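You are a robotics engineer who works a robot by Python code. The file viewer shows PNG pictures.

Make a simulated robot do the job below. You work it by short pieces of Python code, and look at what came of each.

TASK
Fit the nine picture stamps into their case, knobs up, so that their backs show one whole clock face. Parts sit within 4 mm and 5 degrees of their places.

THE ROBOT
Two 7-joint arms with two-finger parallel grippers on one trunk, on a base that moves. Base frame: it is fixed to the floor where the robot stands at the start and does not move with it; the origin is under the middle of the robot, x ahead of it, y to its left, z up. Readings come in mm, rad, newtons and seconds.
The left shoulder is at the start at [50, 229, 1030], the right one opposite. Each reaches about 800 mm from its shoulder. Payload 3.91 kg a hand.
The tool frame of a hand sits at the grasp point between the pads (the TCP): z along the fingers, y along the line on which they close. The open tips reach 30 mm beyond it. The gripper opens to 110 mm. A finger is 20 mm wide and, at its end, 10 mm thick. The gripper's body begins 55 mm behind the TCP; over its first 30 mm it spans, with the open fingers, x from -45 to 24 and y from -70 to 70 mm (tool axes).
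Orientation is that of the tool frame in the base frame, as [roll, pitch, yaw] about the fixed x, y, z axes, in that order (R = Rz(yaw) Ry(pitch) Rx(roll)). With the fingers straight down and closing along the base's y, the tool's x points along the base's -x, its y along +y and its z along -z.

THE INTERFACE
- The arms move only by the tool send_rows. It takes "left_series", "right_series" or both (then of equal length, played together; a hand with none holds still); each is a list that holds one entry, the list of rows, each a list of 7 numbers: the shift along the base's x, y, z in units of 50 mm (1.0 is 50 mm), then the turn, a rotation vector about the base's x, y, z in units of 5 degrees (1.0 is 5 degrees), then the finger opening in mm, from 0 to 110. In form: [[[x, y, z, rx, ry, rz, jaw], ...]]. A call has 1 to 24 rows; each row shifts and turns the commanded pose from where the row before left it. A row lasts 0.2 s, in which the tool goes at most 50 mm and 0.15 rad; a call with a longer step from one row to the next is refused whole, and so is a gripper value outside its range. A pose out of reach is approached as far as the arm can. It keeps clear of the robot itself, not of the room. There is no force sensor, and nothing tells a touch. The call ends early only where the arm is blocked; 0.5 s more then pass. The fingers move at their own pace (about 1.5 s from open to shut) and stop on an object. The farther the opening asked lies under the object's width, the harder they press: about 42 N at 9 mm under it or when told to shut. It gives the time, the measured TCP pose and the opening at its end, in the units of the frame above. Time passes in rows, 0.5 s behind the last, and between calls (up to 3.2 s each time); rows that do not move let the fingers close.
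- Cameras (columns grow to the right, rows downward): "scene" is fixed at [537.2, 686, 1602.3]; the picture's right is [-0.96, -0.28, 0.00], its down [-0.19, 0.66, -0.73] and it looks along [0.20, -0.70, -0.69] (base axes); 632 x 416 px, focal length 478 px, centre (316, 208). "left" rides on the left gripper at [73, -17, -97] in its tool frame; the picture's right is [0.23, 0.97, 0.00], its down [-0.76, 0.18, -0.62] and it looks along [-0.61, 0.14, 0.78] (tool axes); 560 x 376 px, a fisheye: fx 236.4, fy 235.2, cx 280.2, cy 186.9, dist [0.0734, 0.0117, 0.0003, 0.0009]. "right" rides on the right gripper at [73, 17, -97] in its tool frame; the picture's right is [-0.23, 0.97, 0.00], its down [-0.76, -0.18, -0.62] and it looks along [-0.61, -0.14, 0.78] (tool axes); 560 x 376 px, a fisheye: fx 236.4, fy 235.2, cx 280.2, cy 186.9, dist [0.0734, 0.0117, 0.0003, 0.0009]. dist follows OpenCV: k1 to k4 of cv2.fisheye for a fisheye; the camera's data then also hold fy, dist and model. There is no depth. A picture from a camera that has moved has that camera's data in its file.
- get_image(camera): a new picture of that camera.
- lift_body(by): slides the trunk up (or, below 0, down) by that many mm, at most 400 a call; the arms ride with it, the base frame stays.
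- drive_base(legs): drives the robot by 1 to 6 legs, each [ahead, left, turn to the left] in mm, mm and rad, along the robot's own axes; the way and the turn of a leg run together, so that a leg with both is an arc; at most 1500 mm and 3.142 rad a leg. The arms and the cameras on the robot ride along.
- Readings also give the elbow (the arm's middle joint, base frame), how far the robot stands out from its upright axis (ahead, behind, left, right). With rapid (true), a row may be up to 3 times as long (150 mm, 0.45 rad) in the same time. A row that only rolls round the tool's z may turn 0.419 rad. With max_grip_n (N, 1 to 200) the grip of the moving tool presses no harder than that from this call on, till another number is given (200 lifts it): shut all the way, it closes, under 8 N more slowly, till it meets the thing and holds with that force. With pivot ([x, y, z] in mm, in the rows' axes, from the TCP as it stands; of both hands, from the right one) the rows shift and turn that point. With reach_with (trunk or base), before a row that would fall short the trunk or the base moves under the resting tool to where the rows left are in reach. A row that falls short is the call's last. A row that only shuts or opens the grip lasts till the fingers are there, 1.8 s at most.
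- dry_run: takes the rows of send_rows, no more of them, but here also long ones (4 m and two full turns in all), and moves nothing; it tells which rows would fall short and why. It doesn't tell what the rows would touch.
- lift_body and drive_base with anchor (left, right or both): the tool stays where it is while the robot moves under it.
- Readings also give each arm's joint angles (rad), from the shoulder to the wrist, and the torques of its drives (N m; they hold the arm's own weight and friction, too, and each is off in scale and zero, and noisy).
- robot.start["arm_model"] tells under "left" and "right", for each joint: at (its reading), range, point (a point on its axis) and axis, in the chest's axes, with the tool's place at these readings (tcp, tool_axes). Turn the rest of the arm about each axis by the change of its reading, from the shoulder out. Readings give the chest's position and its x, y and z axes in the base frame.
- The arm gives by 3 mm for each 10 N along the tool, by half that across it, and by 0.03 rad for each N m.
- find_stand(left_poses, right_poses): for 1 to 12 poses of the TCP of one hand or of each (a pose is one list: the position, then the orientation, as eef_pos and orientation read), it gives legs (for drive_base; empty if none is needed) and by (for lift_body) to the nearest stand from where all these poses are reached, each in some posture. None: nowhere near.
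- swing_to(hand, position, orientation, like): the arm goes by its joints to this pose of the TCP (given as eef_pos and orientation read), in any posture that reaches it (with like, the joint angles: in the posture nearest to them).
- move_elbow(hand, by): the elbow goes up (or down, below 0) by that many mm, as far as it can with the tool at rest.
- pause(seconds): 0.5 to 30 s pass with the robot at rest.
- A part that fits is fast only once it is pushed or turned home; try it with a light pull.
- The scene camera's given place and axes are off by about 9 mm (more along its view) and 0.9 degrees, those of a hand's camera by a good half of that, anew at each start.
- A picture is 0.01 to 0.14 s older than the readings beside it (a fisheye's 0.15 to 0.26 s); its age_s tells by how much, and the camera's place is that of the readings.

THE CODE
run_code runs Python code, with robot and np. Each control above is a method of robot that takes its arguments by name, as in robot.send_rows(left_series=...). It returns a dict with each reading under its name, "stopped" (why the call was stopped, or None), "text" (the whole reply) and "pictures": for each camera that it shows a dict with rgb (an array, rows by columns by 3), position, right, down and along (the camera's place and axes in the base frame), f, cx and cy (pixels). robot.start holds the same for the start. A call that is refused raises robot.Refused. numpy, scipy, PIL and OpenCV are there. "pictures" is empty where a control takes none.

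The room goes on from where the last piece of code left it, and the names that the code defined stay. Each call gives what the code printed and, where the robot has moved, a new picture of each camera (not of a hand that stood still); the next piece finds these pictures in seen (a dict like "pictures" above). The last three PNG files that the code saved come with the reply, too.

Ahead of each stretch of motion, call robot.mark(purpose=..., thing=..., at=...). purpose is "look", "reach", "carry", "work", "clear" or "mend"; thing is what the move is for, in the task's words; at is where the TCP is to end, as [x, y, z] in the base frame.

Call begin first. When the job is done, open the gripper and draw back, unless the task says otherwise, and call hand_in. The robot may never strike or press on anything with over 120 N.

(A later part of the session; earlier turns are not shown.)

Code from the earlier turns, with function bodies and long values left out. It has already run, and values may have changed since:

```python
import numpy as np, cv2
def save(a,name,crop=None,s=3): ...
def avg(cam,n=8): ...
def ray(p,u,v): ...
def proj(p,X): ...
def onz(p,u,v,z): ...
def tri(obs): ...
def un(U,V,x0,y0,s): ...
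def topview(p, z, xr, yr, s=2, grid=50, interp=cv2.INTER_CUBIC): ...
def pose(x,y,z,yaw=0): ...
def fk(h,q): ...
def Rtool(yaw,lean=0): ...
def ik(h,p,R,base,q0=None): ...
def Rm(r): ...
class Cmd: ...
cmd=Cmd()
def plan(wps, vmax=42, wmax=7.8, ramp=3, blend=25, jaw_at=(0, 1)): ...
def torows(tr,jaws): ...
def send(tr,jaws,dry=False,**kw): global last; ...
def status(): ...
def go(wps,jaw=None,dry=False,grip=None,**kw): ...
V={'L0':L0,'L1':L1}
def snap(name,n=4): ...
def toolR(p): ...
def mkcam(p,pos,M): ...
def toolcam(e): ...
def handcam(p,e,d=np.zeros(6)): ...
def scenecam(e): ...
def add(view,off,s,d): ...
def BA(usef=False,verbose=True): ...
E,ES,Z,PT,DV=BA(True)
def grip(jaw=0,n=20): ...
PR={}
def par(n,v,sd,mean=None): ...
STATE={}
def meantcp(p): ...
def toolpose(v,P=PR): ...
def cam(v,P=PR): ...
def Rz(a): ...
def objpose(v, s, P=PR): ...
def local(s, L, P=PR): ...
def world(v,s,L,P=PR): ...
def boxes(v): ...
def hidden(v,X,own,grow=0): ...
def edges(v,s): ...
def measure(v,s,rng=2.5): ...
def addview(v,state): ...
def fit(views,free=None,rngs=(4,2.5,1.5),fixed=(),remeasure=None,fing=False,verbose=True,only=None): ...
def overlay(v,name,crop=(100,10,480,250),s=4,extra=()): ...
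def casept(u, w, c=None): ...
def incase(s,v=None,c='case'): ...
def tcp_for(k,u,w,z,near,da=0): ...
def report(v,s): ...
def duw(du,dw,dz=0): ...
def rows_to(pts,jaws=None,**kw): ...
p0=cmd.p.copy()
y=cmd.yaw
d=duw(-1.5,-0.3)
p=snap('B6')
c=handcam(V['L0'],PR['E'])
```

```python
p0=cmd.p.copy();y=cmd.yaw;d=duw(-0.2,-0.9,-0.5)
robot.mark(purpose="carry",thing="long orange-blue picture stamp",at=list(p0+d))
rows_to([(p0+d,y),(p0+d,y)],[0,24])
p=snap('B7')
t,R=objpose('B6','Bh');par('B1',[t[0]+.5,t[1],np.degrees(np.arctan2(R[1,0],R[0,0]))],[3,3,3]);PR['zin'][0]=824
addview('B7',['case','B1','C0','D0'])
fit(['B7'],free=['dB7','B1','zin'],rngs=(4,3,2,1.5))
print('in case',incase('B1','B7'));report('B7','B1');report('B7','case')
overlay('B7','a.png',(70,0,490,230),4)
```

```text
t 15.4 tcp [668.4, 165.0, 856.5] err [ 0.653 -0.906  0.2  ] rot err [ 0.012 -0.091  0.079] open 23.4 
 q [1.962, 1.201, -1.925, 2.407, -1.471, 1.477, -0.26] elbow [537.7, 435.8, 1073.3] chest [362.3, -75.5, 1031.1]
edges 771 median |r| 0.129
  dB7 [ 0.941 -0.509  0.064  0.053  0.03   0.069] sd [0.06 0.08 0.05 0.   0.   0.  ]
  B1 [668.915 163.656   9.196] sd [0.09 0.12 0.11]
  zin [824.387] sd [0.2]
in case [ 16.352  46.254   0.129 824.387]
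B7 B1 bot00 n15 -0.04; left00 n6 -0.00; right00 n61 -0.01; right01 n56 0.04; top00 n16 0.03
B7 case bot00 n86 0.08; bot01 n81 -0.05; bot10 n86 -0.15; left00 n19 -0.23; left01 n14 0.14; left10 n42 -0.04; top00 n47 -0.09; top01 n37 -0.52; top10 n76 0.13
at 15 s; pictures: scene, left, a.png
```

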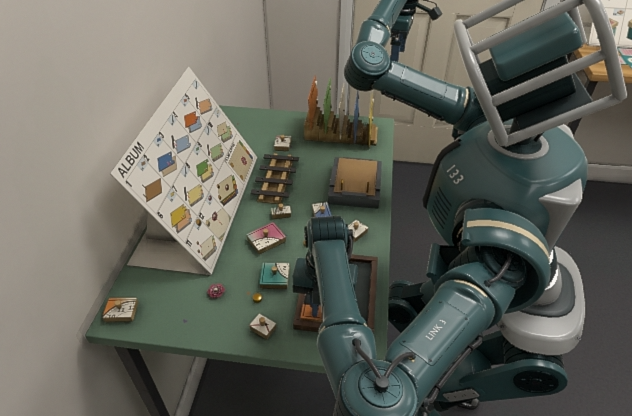

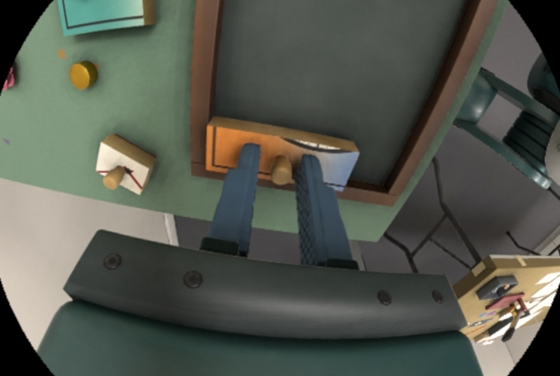

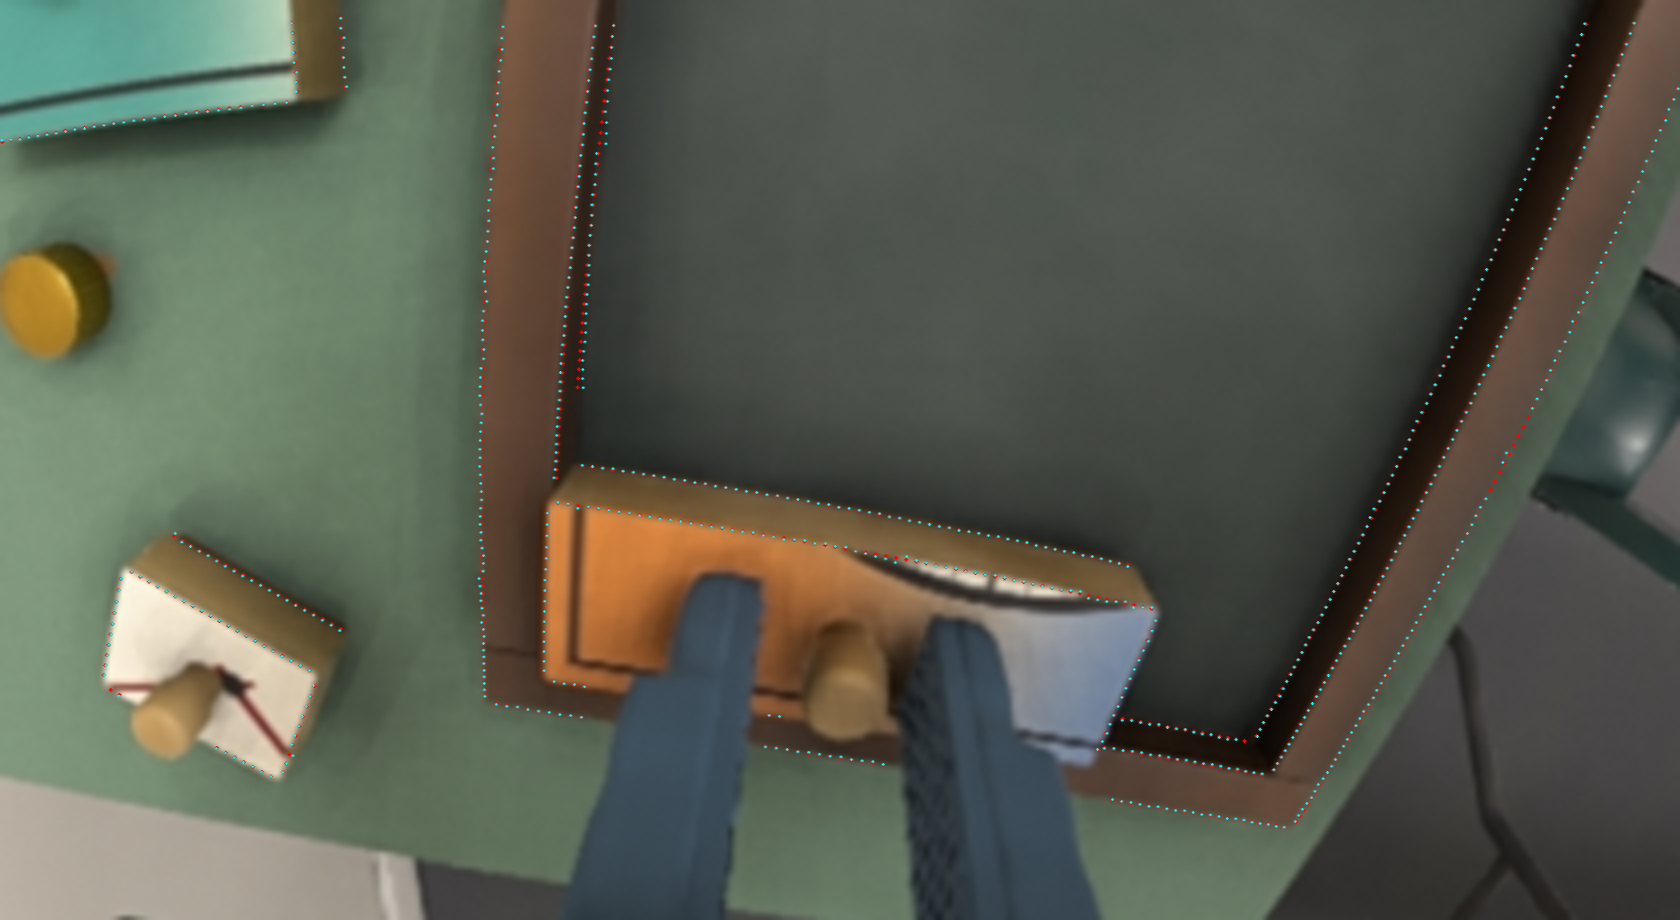

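```python
yawA,lean=178,25
R=Rtool(yawA,lean);print(R[:,2])
G=np.r_[PR['A0'][:2],827.2];tg=G-25*R[:,2];th_=tg-24*R[:,2]
w=[(cmd.p+[0,0,60],cmd.yaw,0),(tg-100*R[:,2]+[-20,0,0],yawA-8,lean-2),(th_,yawA,lean)]
print(th_,tg)
go(w,dry=True,blend=35)
tr=plan(w,blend=35);print(tr.round(0))
```

```text
[ 0.422 -0.015 -0.906]
[1041.925  263.814  871.609] [1052.061  263.46   849.858]
16 rows every row is in reach
[[ 668.  166.  869.   97.    0.]
 [ 669.  166.  896.   98.    0.]
 [ 694.  174.  918.  103.    2.]
 [ 725.  184.  921.  110.    4.]
 [ 756.  193.  923.  117.    6.]
 [ 787.  203.  925.  124.    9.]
 [ 818.  212.  928.  131.   11.]
 [ 849.  222.  930.  138.   13.]
 [ 880.  231.  932.  145.   15.]
 [ 911.  241.  935.  152.   17.]
 [ 942.  250.  937.  159.   20.]
 [ 973.  259.  937.  166.   22.]
 [1006.  264.  919.  172.   24.]
 [1024.  264.  895.  175.   24.]
 [1036.  264.  879.  177.   25.]
 [1042.  264.  872.  178.   25.]]
at 15 s; pictures: scene
```

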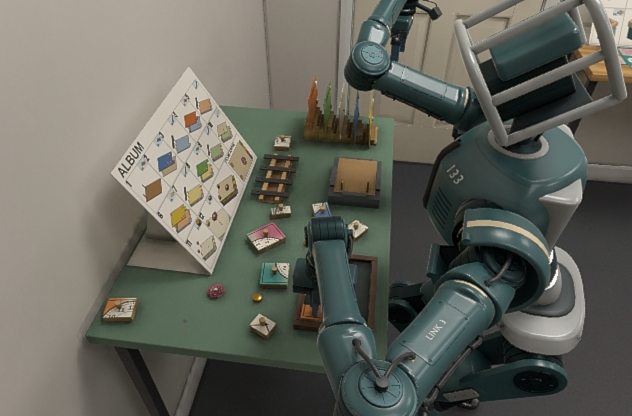

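```python
robot.mark(purpose="reach",thing="picture stamp with 10, 11, 12",at=list(th_))
send(tr,[24,24]+[30]*(len(tr)-2))
p=snap('A1');addview('A1',['A0'])
fit(['A1'],free=['dA1'],rngs=(6,4,3,2,1.5))
def knob_in_tool(v,s,h=11.5):
    t,R=toolpose(v);o,_=objpose(v,s);return R.T@(o+[0,0,h]-t)
print(knob_in_tool('A1','A0'),toolpose('A1')[0]-cmd.p);report('A1','A0')
overlay('A1','a.png',(70,0,490,230),4)
```

```text
t 19.0 tcp [1043.7, 263.4, 870.2] err [ 1.775 -0.414 -1.409] rot err [ 0.034  0.075 -0.163] open 30.5 
 q [1.723, 0.654, -1.868, 0.941, -1.463, 1.056, 0.26] elbow [670.1, 325.2, 1065.9] chest [361.9, -76.1, 1031.2]
edges 68 median |r| 0.101
  dA1 [-2.292  0.741  0.423  0.026  0.083  0.041] sd [0.14 0.16 0.34 0.   0.   0.  ]
[ 0.125  0.417 48.349] [ 0.299  0.41  -1.102]
A1 A0 bot00 n10 -0.16; left00 n25 -0.00; right00 n15 -0.14; top00 n18 -0.01
at 19 s; pictures: scene, left, a.png
```

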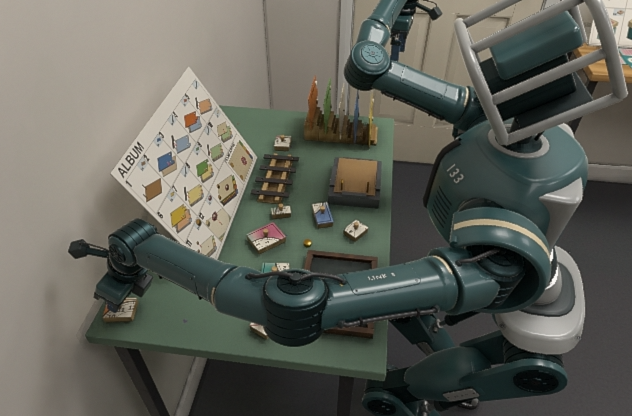

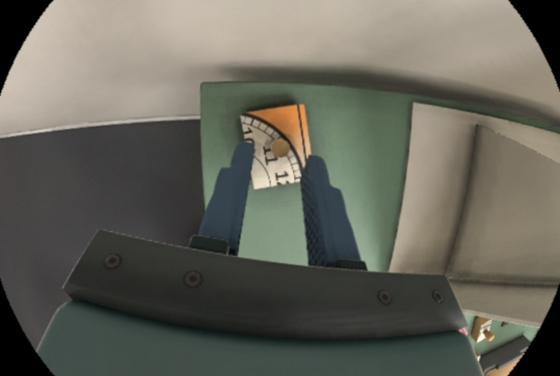

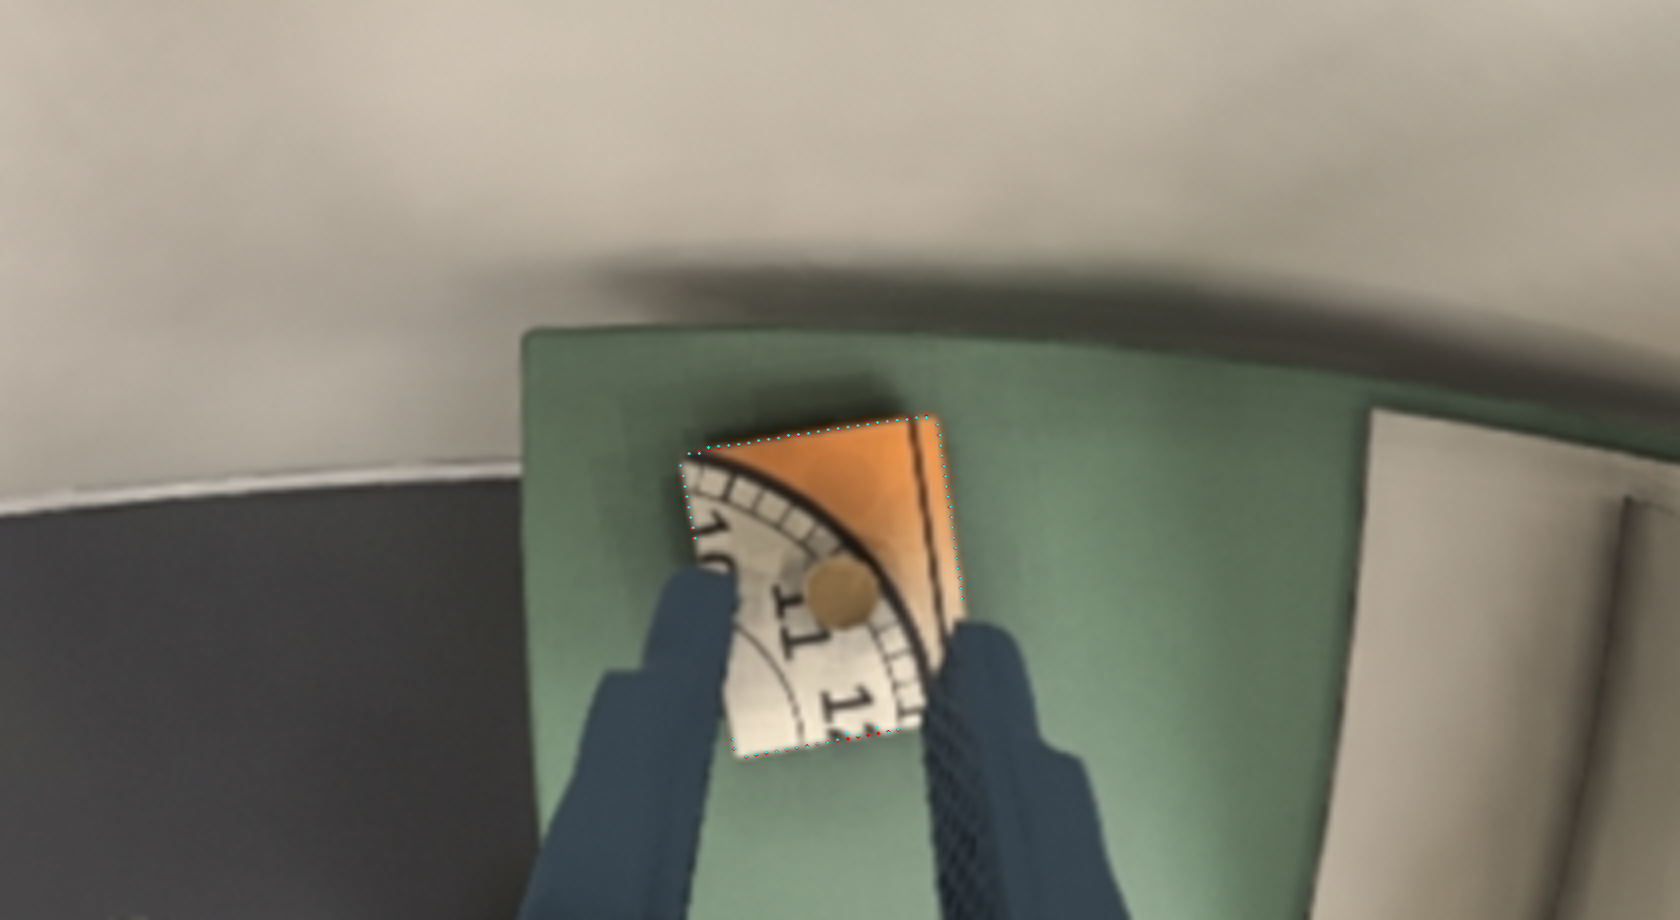

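```python
k=knob_in_tool('A1','A0');t=cmd.p+Rtool(cmd.yaw,cmd.lean)@(k-[0,0,25.5])
robot.mark(purpose="reach",thing="picture stamp with 10, 11, 12",at=list(t))
tr=plan([(t,cmd.yaw,cmd.lean)],vmax=15);tr=np.vstack([tr,tr[-1]])
send(tr,[24]*(len(tr)-1)+[0],max_grip_n=20)
def heldfrom(k,v,s):
    t,R=toolpose(v);F=R@Rtool(0,V[v]['cmd'][2]).T;o,Ro=objpose(v,s);q=F.T@(o-t);M=F.T@Ro
    par(k+'h',[*q,np.degrees(np.arctan2(M[1,0],M[0,0])),0,0],[3,3,1,8,1,1])
p=snap('A2');addview('A2',['Ah']);heldfrom('A','A2','A0');print(PR['Ah'])
fit(['A2'],free=['Ah'],rngs=(7,5,4,3,2,1.5));report('A2','Ah')
overlay('A2','a.png',(70,0,490,230),4)
```

```text
t 21.2 tcp [1052.1, 263.8, 850.6] err [ 0.426  0.744 -0.354] rot err [ 0.034  0.075 -0.163] open 10.3 
 q [1.676, 0.621, -1.859, 0.873, -1.454, 1.026, 0.227] elbow [678.8, 315.9, 1053.4] chest [361.9, -76.0, 1031.2]
[-10.068   0.233 -36.187 110.947   0.      0.   ]
edges 58 median |r| 0.102
  Ah [-11.815  -0.182 -35.541 110.853   0.034   0.134] sd [0.09 0.14 0.45 0.34 1.   0.87]
A2 Ah bot00 n11 0.05; left00 n28 0.00; right00 n2 -0.02; top00 n17 0.04
at 21 s; pictures: scene, left, a.png
```

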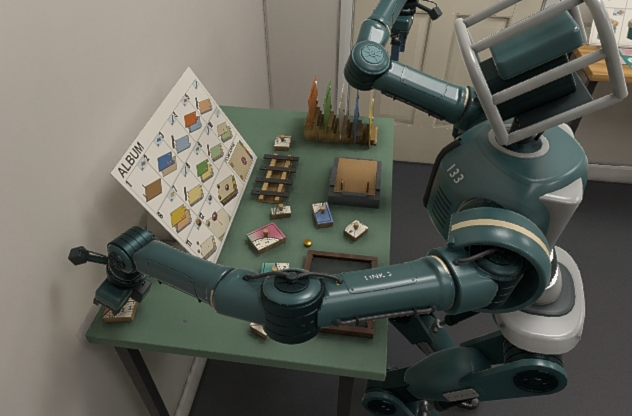

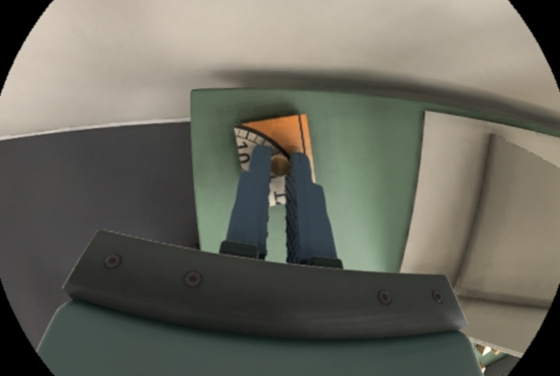

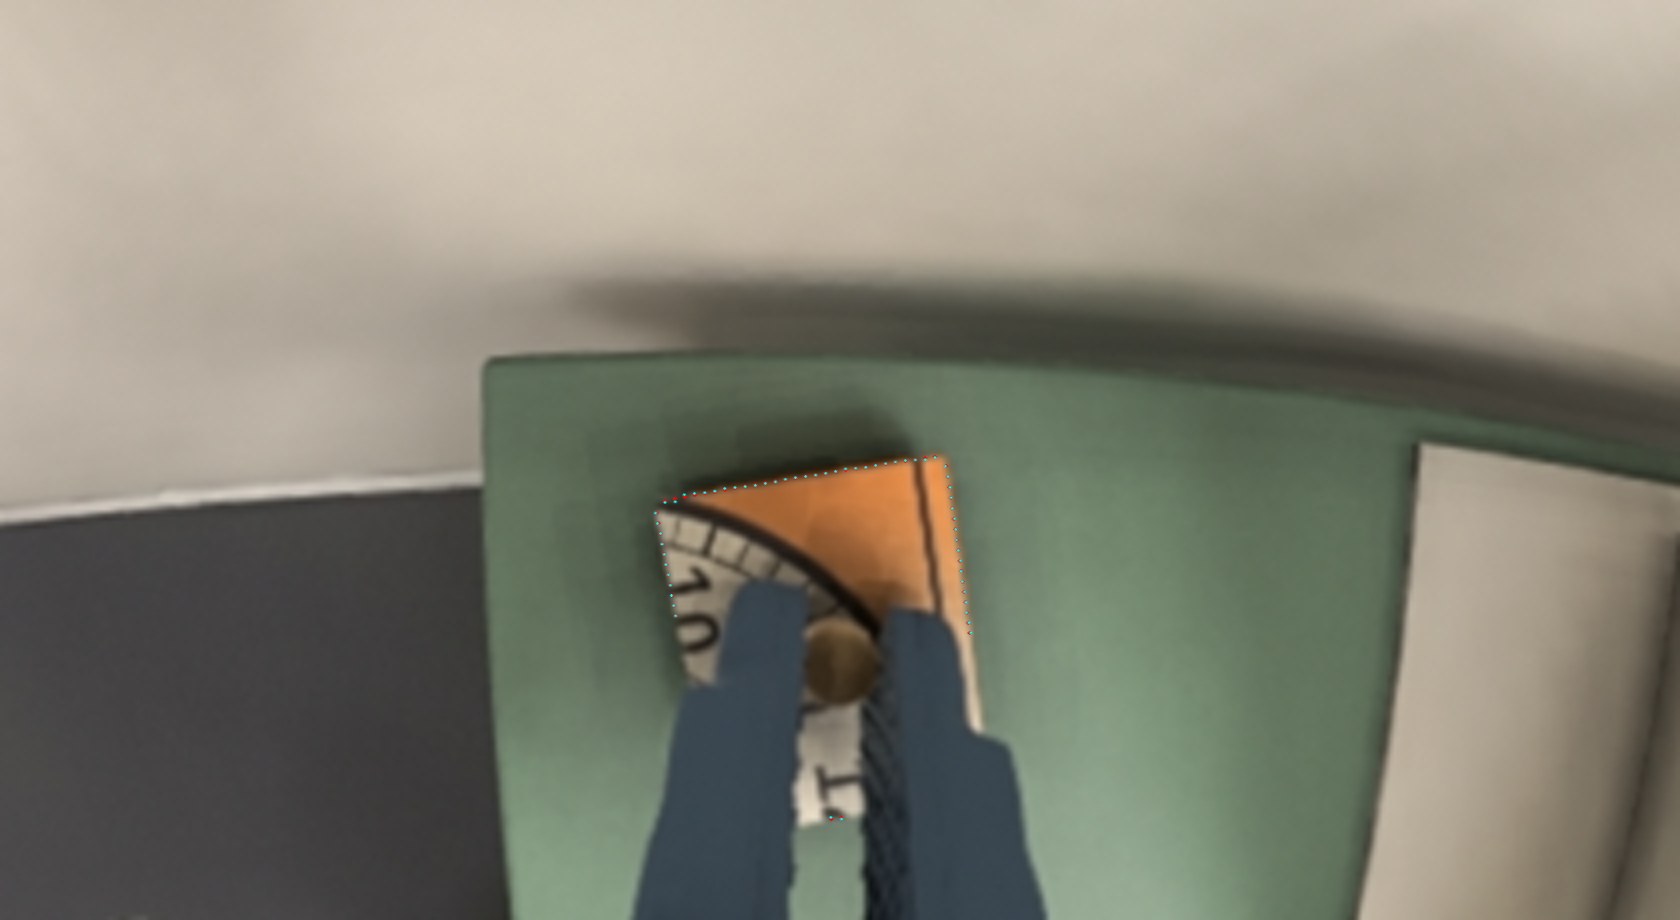

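```python
uA=16.35+31.27/2+1.3+55.2/2; wA=45.2/2+1.3
zh=824.4+17.5+3-PR['Ah'][2]
t,yaw=tcp_for('A',uA,wA,zh,258);print(t,yaw)
w=[(cmd.p+[-22,0,58],cmd.yaw,25),(np.r_[t[:2],912],yaw,25),(t,yaw,25),(t-[0,0,22],yaw,25)]
go(w,dry=True,blend=30)
q,e,m,el=ik('left',t-[0,0,22],Rtool(yaw,25),(362,-76,-.27,1031),np.array([1.9,.7,-2,2.2,-1.6,1.6,2.8]));print(q,e,m,el)
```

```text
[695.772 111.598 880.441] 258.21303146514504
16 rows every row is in reach
[ 2.081  0.577 -2.094  2.277 -1.469  1.561  2.935] 0.009315092289939287 0.06689396396099889 [ 653.684  306.11  1153.752]
at 21 s; pictures: scene
```

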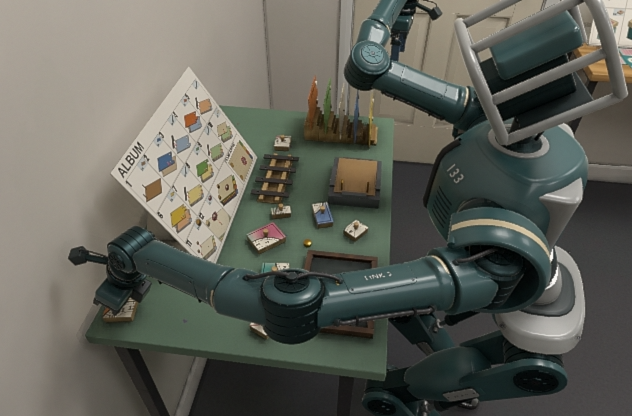

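```python
robot.mark(purpose="carry",thing="picture stamp with 10, 11, 12",at=list(t))
go([(cmd.p+[-22,0,58],cmd.yaw,25),(np.r_[t[:2],912],yaw,25),(t,yaw,25)],blend=30)
p=snap('A3');addview('A3',['case','Ah','B1','D0','C0'])
fit(['A3'],free=['dA3'],rngs=(6,4,3),verbose=False)
fit(['A3'],free=['dA3','Ah'],rngs=(4,3,2,1.5))
print('held in case',incase('Ah','A3'),'want',uA,wA);[report('A3',s) for s in('Ah','B1','case')]
overlay('A3','a.png',(70,0,490,260),4)
```

```text
t 24.7 tcp [696.3, 109.1, 879.5] err [ 0.528 -2.498 -0.941] rot err [0.044 0.022 0.182] open 10.3 
 q [2.091, 0.602, -2.019, 2.271, -1.419, 1.632, 2.911] elbow [649.6, 311.3, 1154.3] chest [362.6, -75.8, 1029.2]
edges 590 median |r| 0.113
  dA3 [-0.219  0.023  0.13   0.103 -0.01   0.026] sd [0.11 0.1  0.08 0.   0.   0.  ]
  Ah [-11.82   -0.231 -35.369 110.961   0.027   0.29 ] sd [0.09 0.13 0.47 0.3  1.   0.88]
held in case [ 62.657  23.479   0.315 845.4  ] want 60.885 23.900000000000002
A3 Ah bot00 n11 0.09; left00 n28 -0.01; right00 n2 0.09; top00 n17 0.05
A3 B1 bot00 n16 0.08; left00 n50 0.04; top00 n16 -0.03
A3 case bot00 n46 0.04; bot01 n33 0.11; bot10 n41 -0.05; left10 n78 -0.00; top10 n38 0.02
at 25 s; pictures: scene, left, a.png
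```

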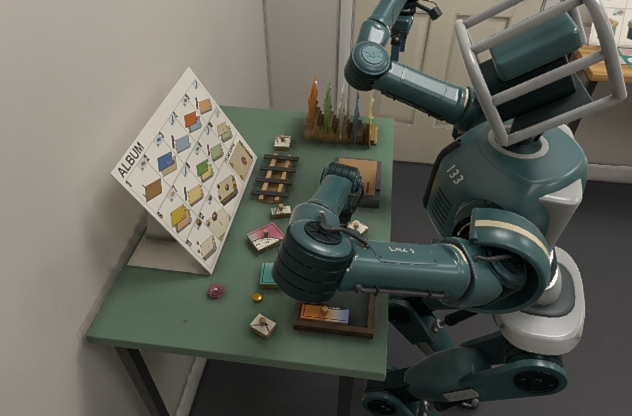

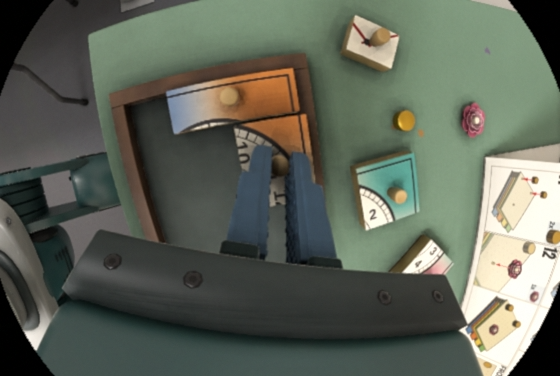

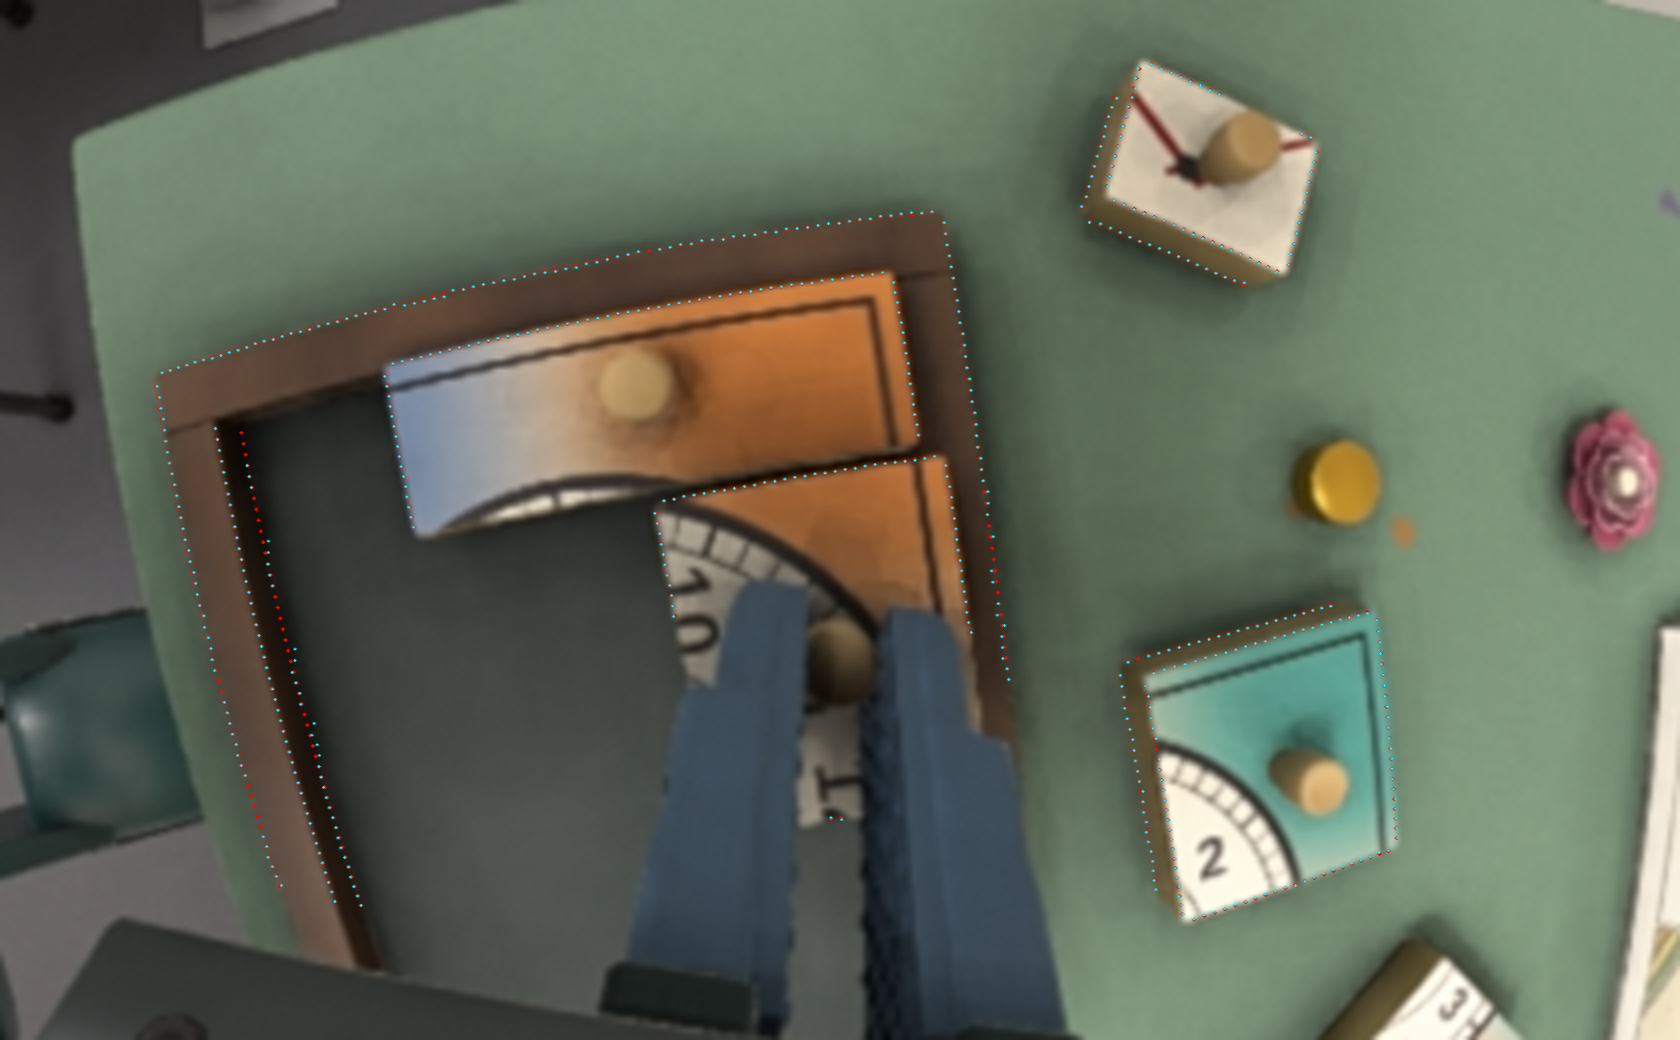

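```python
p0=cmd.p.copy();y=cmd.yaw-.25
pts=[(p0+duw(-1.2,.5,-2),y),(p0+duw(-1.4,.5,-7),y),(p0+duw(-1.5,.5,-12),y),(p0+duw(-2.2,0,-16),y),(p0+duw(-2.7,-.5,-19),y)]
robot.mark(purpose="carry",thing="picture stamp with 10, 11, 12",at=list(pts[-1][0]))
rows_to(pts)
p=snap('A4');addview('A4',['case','Ah','B1','D0','C0'])
fit(['A4'],free=['dA4'],rngs=(6,4,3,2,1.5))
def rect(s,v=None):
    q=incase(s,v);w,h=PR['s'+s[0]];return 'u %.1f..%.1f  w %.1f..%.1f  ang %.2f  z %.1f'%(q[0]-w/2,q[0]+w/2,q[1]-h/2,q[1]+h/2,q[2],q[3])
print('held',rect('Ah','A4'),'\nB',rect('B1'));[report('A4',s) for s in('Ah','B1','case')]
overlay('A4','a.png',(70,0,490,260),4)
```

```text
t 26.1 tcp [696.9, 113.7, 861.7] err [ 1.06  -0.643  0.259] rot err [0.086 0.226 0.472] open 10.3 
 q [2.051, 0.602, -2.051, 2.276, -1.475, 1.607, 2.927] elbow [652.8, 313.7, 1141.8] chest [362.5, -75.9, 1029.2]
edges 644 median |r| 0.119
  dA4 [-0.202 -0.832 -0.129  0.023 -0.1   -0.093] sd [0.08 0.07 0.06 0.   0.   0.  ]
held u 32.7..87.9  w 0.1..45.3  ang 0.24  z 826.3 
B u 0.7..32.0  w 0.7..91.8  ang 0.13  z 824.4
A4 Ah bot00 n11 0.02; left00 n27 -0.65; right00 n2 -0.93; top00 n17 0.00
A4 B1 bot00 n18 0.04; left00 n57 0.05; top00 n18 -0.04
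A4 case bot00 n43 0.08; bot01 n26 -0.14; bot10 n43 -0.11; left00 n20 -0.12; left10 n87 0.05; top10 n43 0.26
at 26 s; pictures: scene, left, a.png
```

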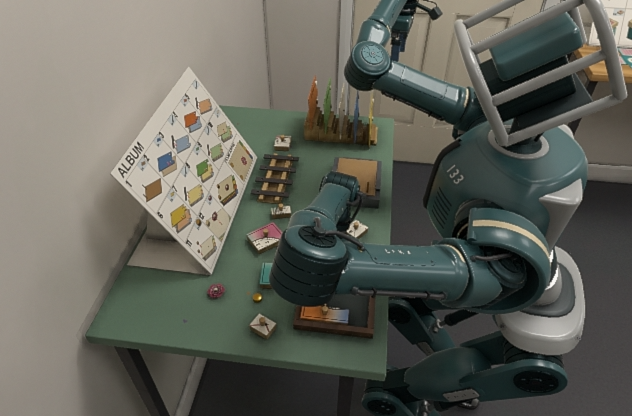

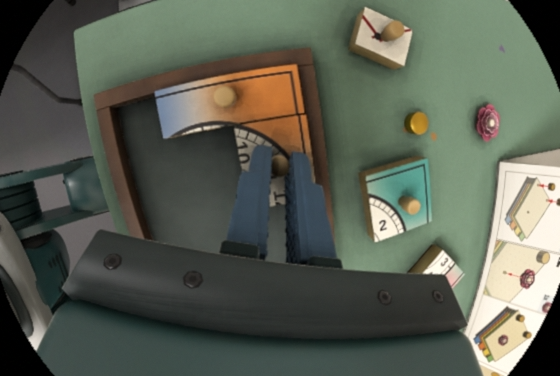

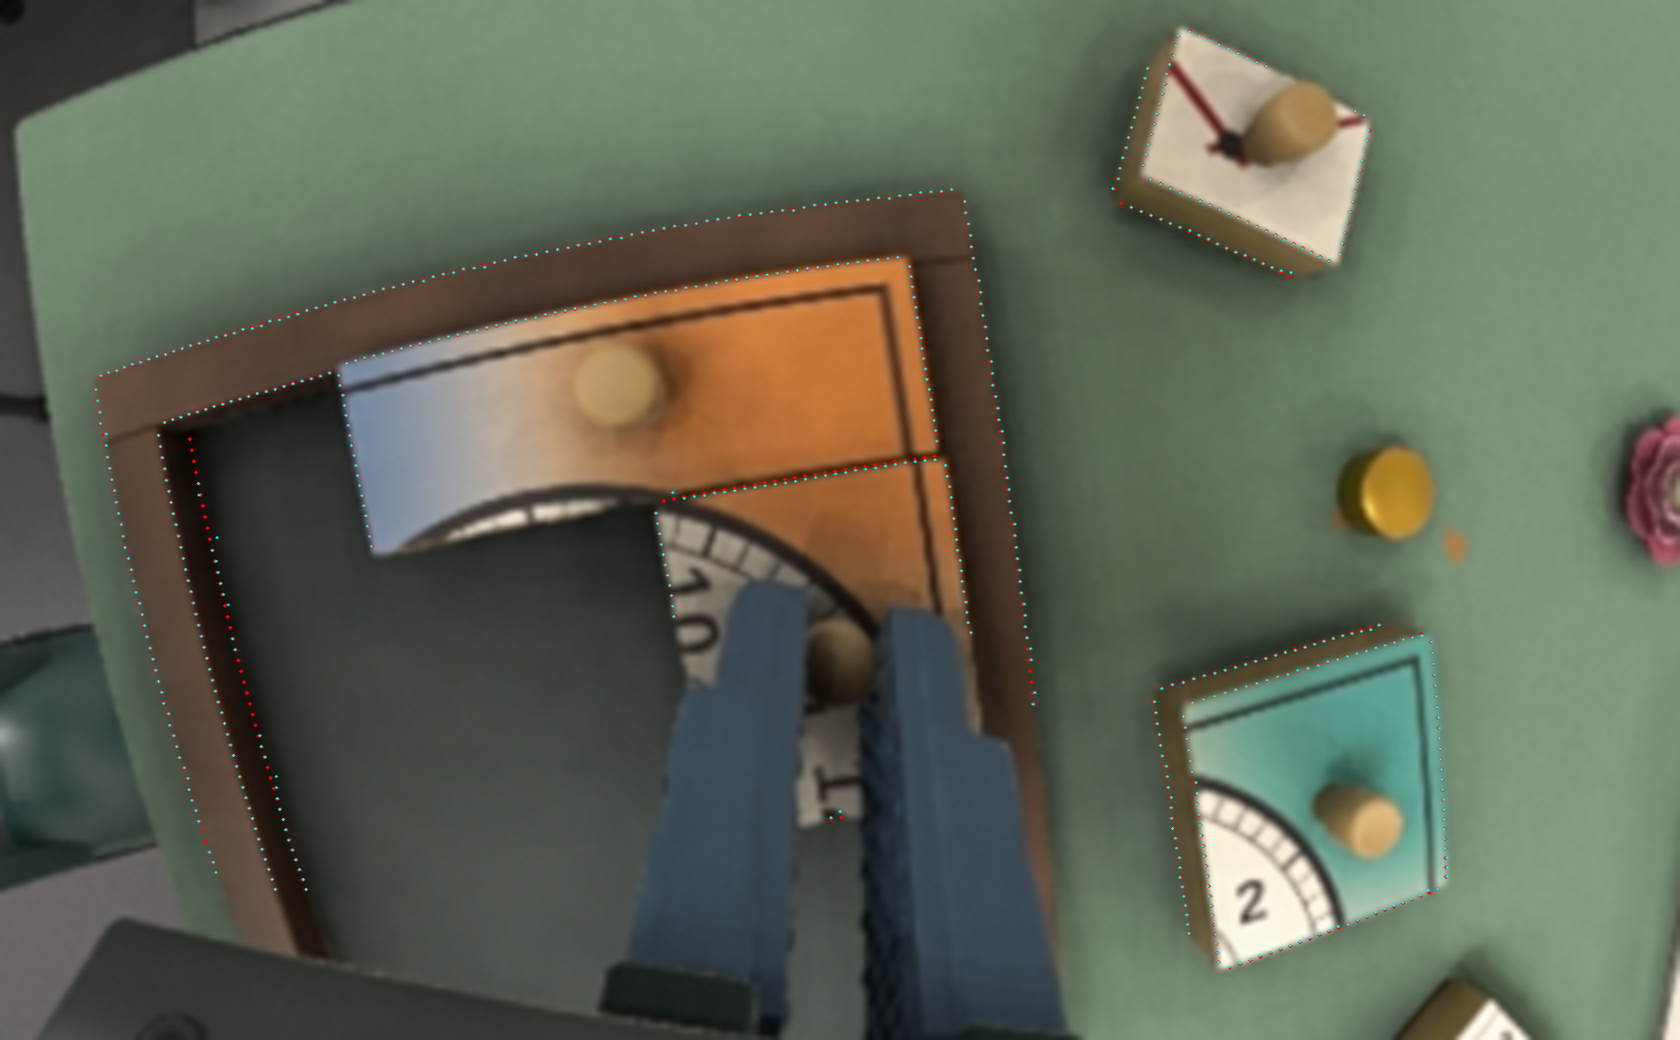

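```python
_edges=edges
def edges(v,s):
    e=_edges(v,s)
    if e is None or s.startswith('case'):return e
    L,uv,N,T=e;c=cam(v);ok=np.ones(len(L),bool)
    for s2 in STATE[v]:
        if s2==s or s2.startswith('case'):continue
        t,R=objpose(v,s2)
        if np.linalg.norm(t-objpose(v,s)[0])>110:continue
        poly=proj(c,world(v,s2,np.array([[a,b,0,0] for a,b in[(1,1),(1,0),(1,-1),(0,-1),(-1,-1),(-1,0),(-1,1),(0,1)]],float))).astype(np.float32)
        d=np.array([cv2.pointPolygonTest(poly,(float(a),float(b)),True) for a,b in uv])
        ok&=~((d>-3.5)&(d<3.5))
    return [a[ok] for a in e] if ok.any() else None
def setdown(k,du,dw,dz,thing,others,dy=0,v=None):
    p0=cmd.p.copy();y=cmd.yaw+dy
    robot.mark(purpose="carry",thing=thing,at=list(p0+duw(du,dw,dz)))
    rows_to([(p0+duw(du,dw,dz*.3),y),(p0+duw(du,dw,dz),y),(p0+duw(du,dw,dz),y)],[0,0,24])
    t,R=objpose(v,k+'h');t=t+duw(du,dw)*.7;par(k+'1',[t[0],t[1],np.degrees(np.arctan2(R[1,0],R[0,0]))+dy],[2,2,2])
    n=k+'r';snap(n);addview(n,['case',k+'1']+others)
    fit([n],free=['d'+n],rngs=(5,3),verbose=False);fit([n],free=['d'+n,k+'1'],rngs=(4,3,2,1.5))
    print(k,rect(k+'1'));report(n,k+'1');overlay(n,'a.png',(70,0,490,260),4)
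setdown('A',-.3,0,-2,"picture stamp with 10, 11, 12",['B1','D0','C0'],-.2,'A4')
```

```text
t 27.0 tcp [699.5, 115.7, 859.4] err [ 3.707  1.061 -0.041] rot err [0.088 0.225 0.328] open 23.7 
 q [2.046, 0.607, -2.056, 2.276, -1.489, 1.604, 2.918] elbow [652.7, 313.9, 1143.2] chest [362.7, -75.8, 1029.1]
edges 604 median |r| 0.145
  dAr [-0.559 -2.319  0.75  -0.021 -0.184  0.057] sd [0.11 0.08 0.07 0.   0.   0.  ]
  A1 [699.722 123.745   9.455] sd [0.25 0.19 0.73]
A u 33.0..88.2  w -0.5..44.7  ang 0.39  z 824.4
Ar A1 bot00 n10 0.48; right00 n13 -0.01; top00 n12 0.20
at 27 s; pictures: scene, left, a.png
```

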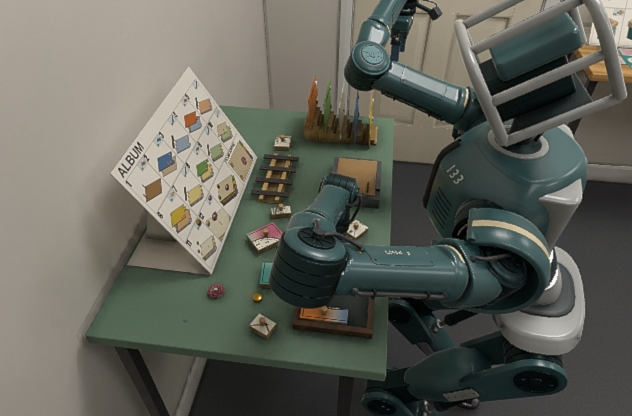

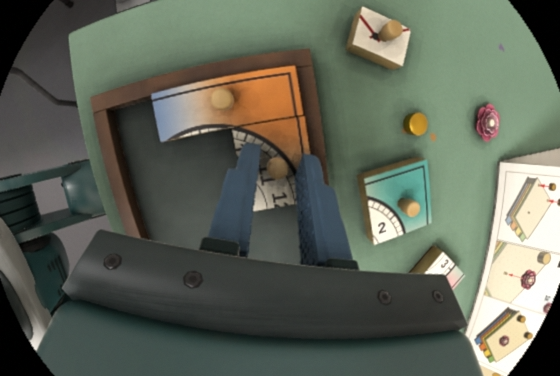

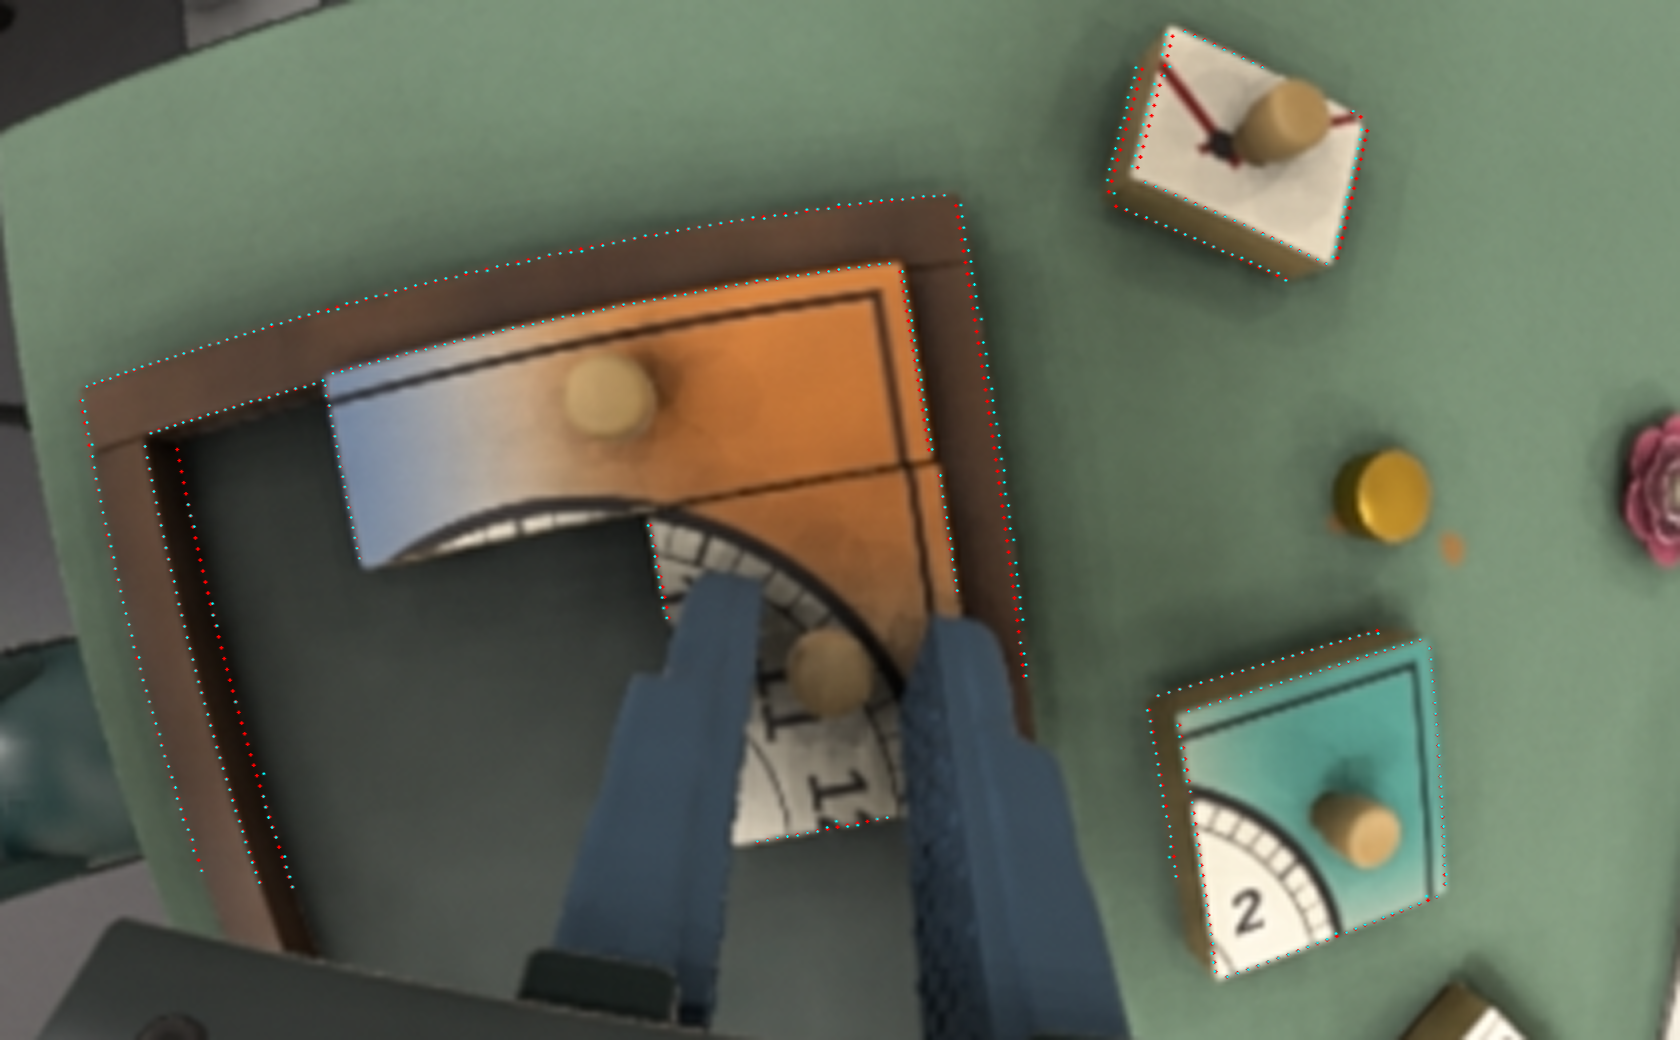

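```python
p=snap('Ar');addview('Ar',['case2','A1','B2','D0','C0'])
par('case2',PR['case'],[2,2,1]);par('B2',PR['B1'],[2,2,1])
fit(['Ar'],free=['dAr','case2','A1','B2'],rngs=(4,3,2,1.5))
print(PR['case'],PR['B1']);print(toolpose('Ar')[0]-cmd.p)
for s in STATE['Ar']:report('Ar',s)
print(incase('A1',c='case2'),incase('B2',c='case2'))
overlay('Ar','a.png',(70,0,490,260),4)
```

```text
edges 682 median |r| 0.126
  dAr [ 0.138 -1.93   0.009  0.005 -0.217 -0.247] sd [0.12 0.17 0.09 0.   0.   0.  ]
  case2 [662.104  92.893   8.8  ] sd [0.14 0.15 0.09]
  A1 [700.237 124.115   8.629] sd [0.17 0.15 0.36]
  B2 [670.827 160.34    8.882] sd [0.12 0.16 0.13]
[660.846  92.292   9.066] [668.915 163.656   9.196]
[ 3.246 -0.479 -0.252]
Ar case2 bot00 n41 0.18; bot01 n17 0.04; bot10 n43 -0.06; left00 n76 1.37; left10 n89 -0.07; top10 n42 0.15
Ar A1 bot00 n7 0.26; left00 n27 -0.07; right00 n12 -0.21; top00 n10 0.16
Ar B2 bot00 n17 0.00; left00 n56 -0.00; top00 n16 -0.04
Ar D0 bot00 n23 -0.30; left00 n26 0.01; left01 n17 -0.06; right00 n24 0.09; top00 n25 -0.04; top01 n23 -0.05
Ar C0 bot00 n21 0.03; bot01 n18 -0.25; left00 n14 -0.04; left01 n13 -0.06; right00 n14 -0.23; top00 n11 -0.19
[ 60.531  23.008  -0.171 824.387] [ 20.233  46.529   0.082 824.387]
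at 27 s; pictures: a.png
```

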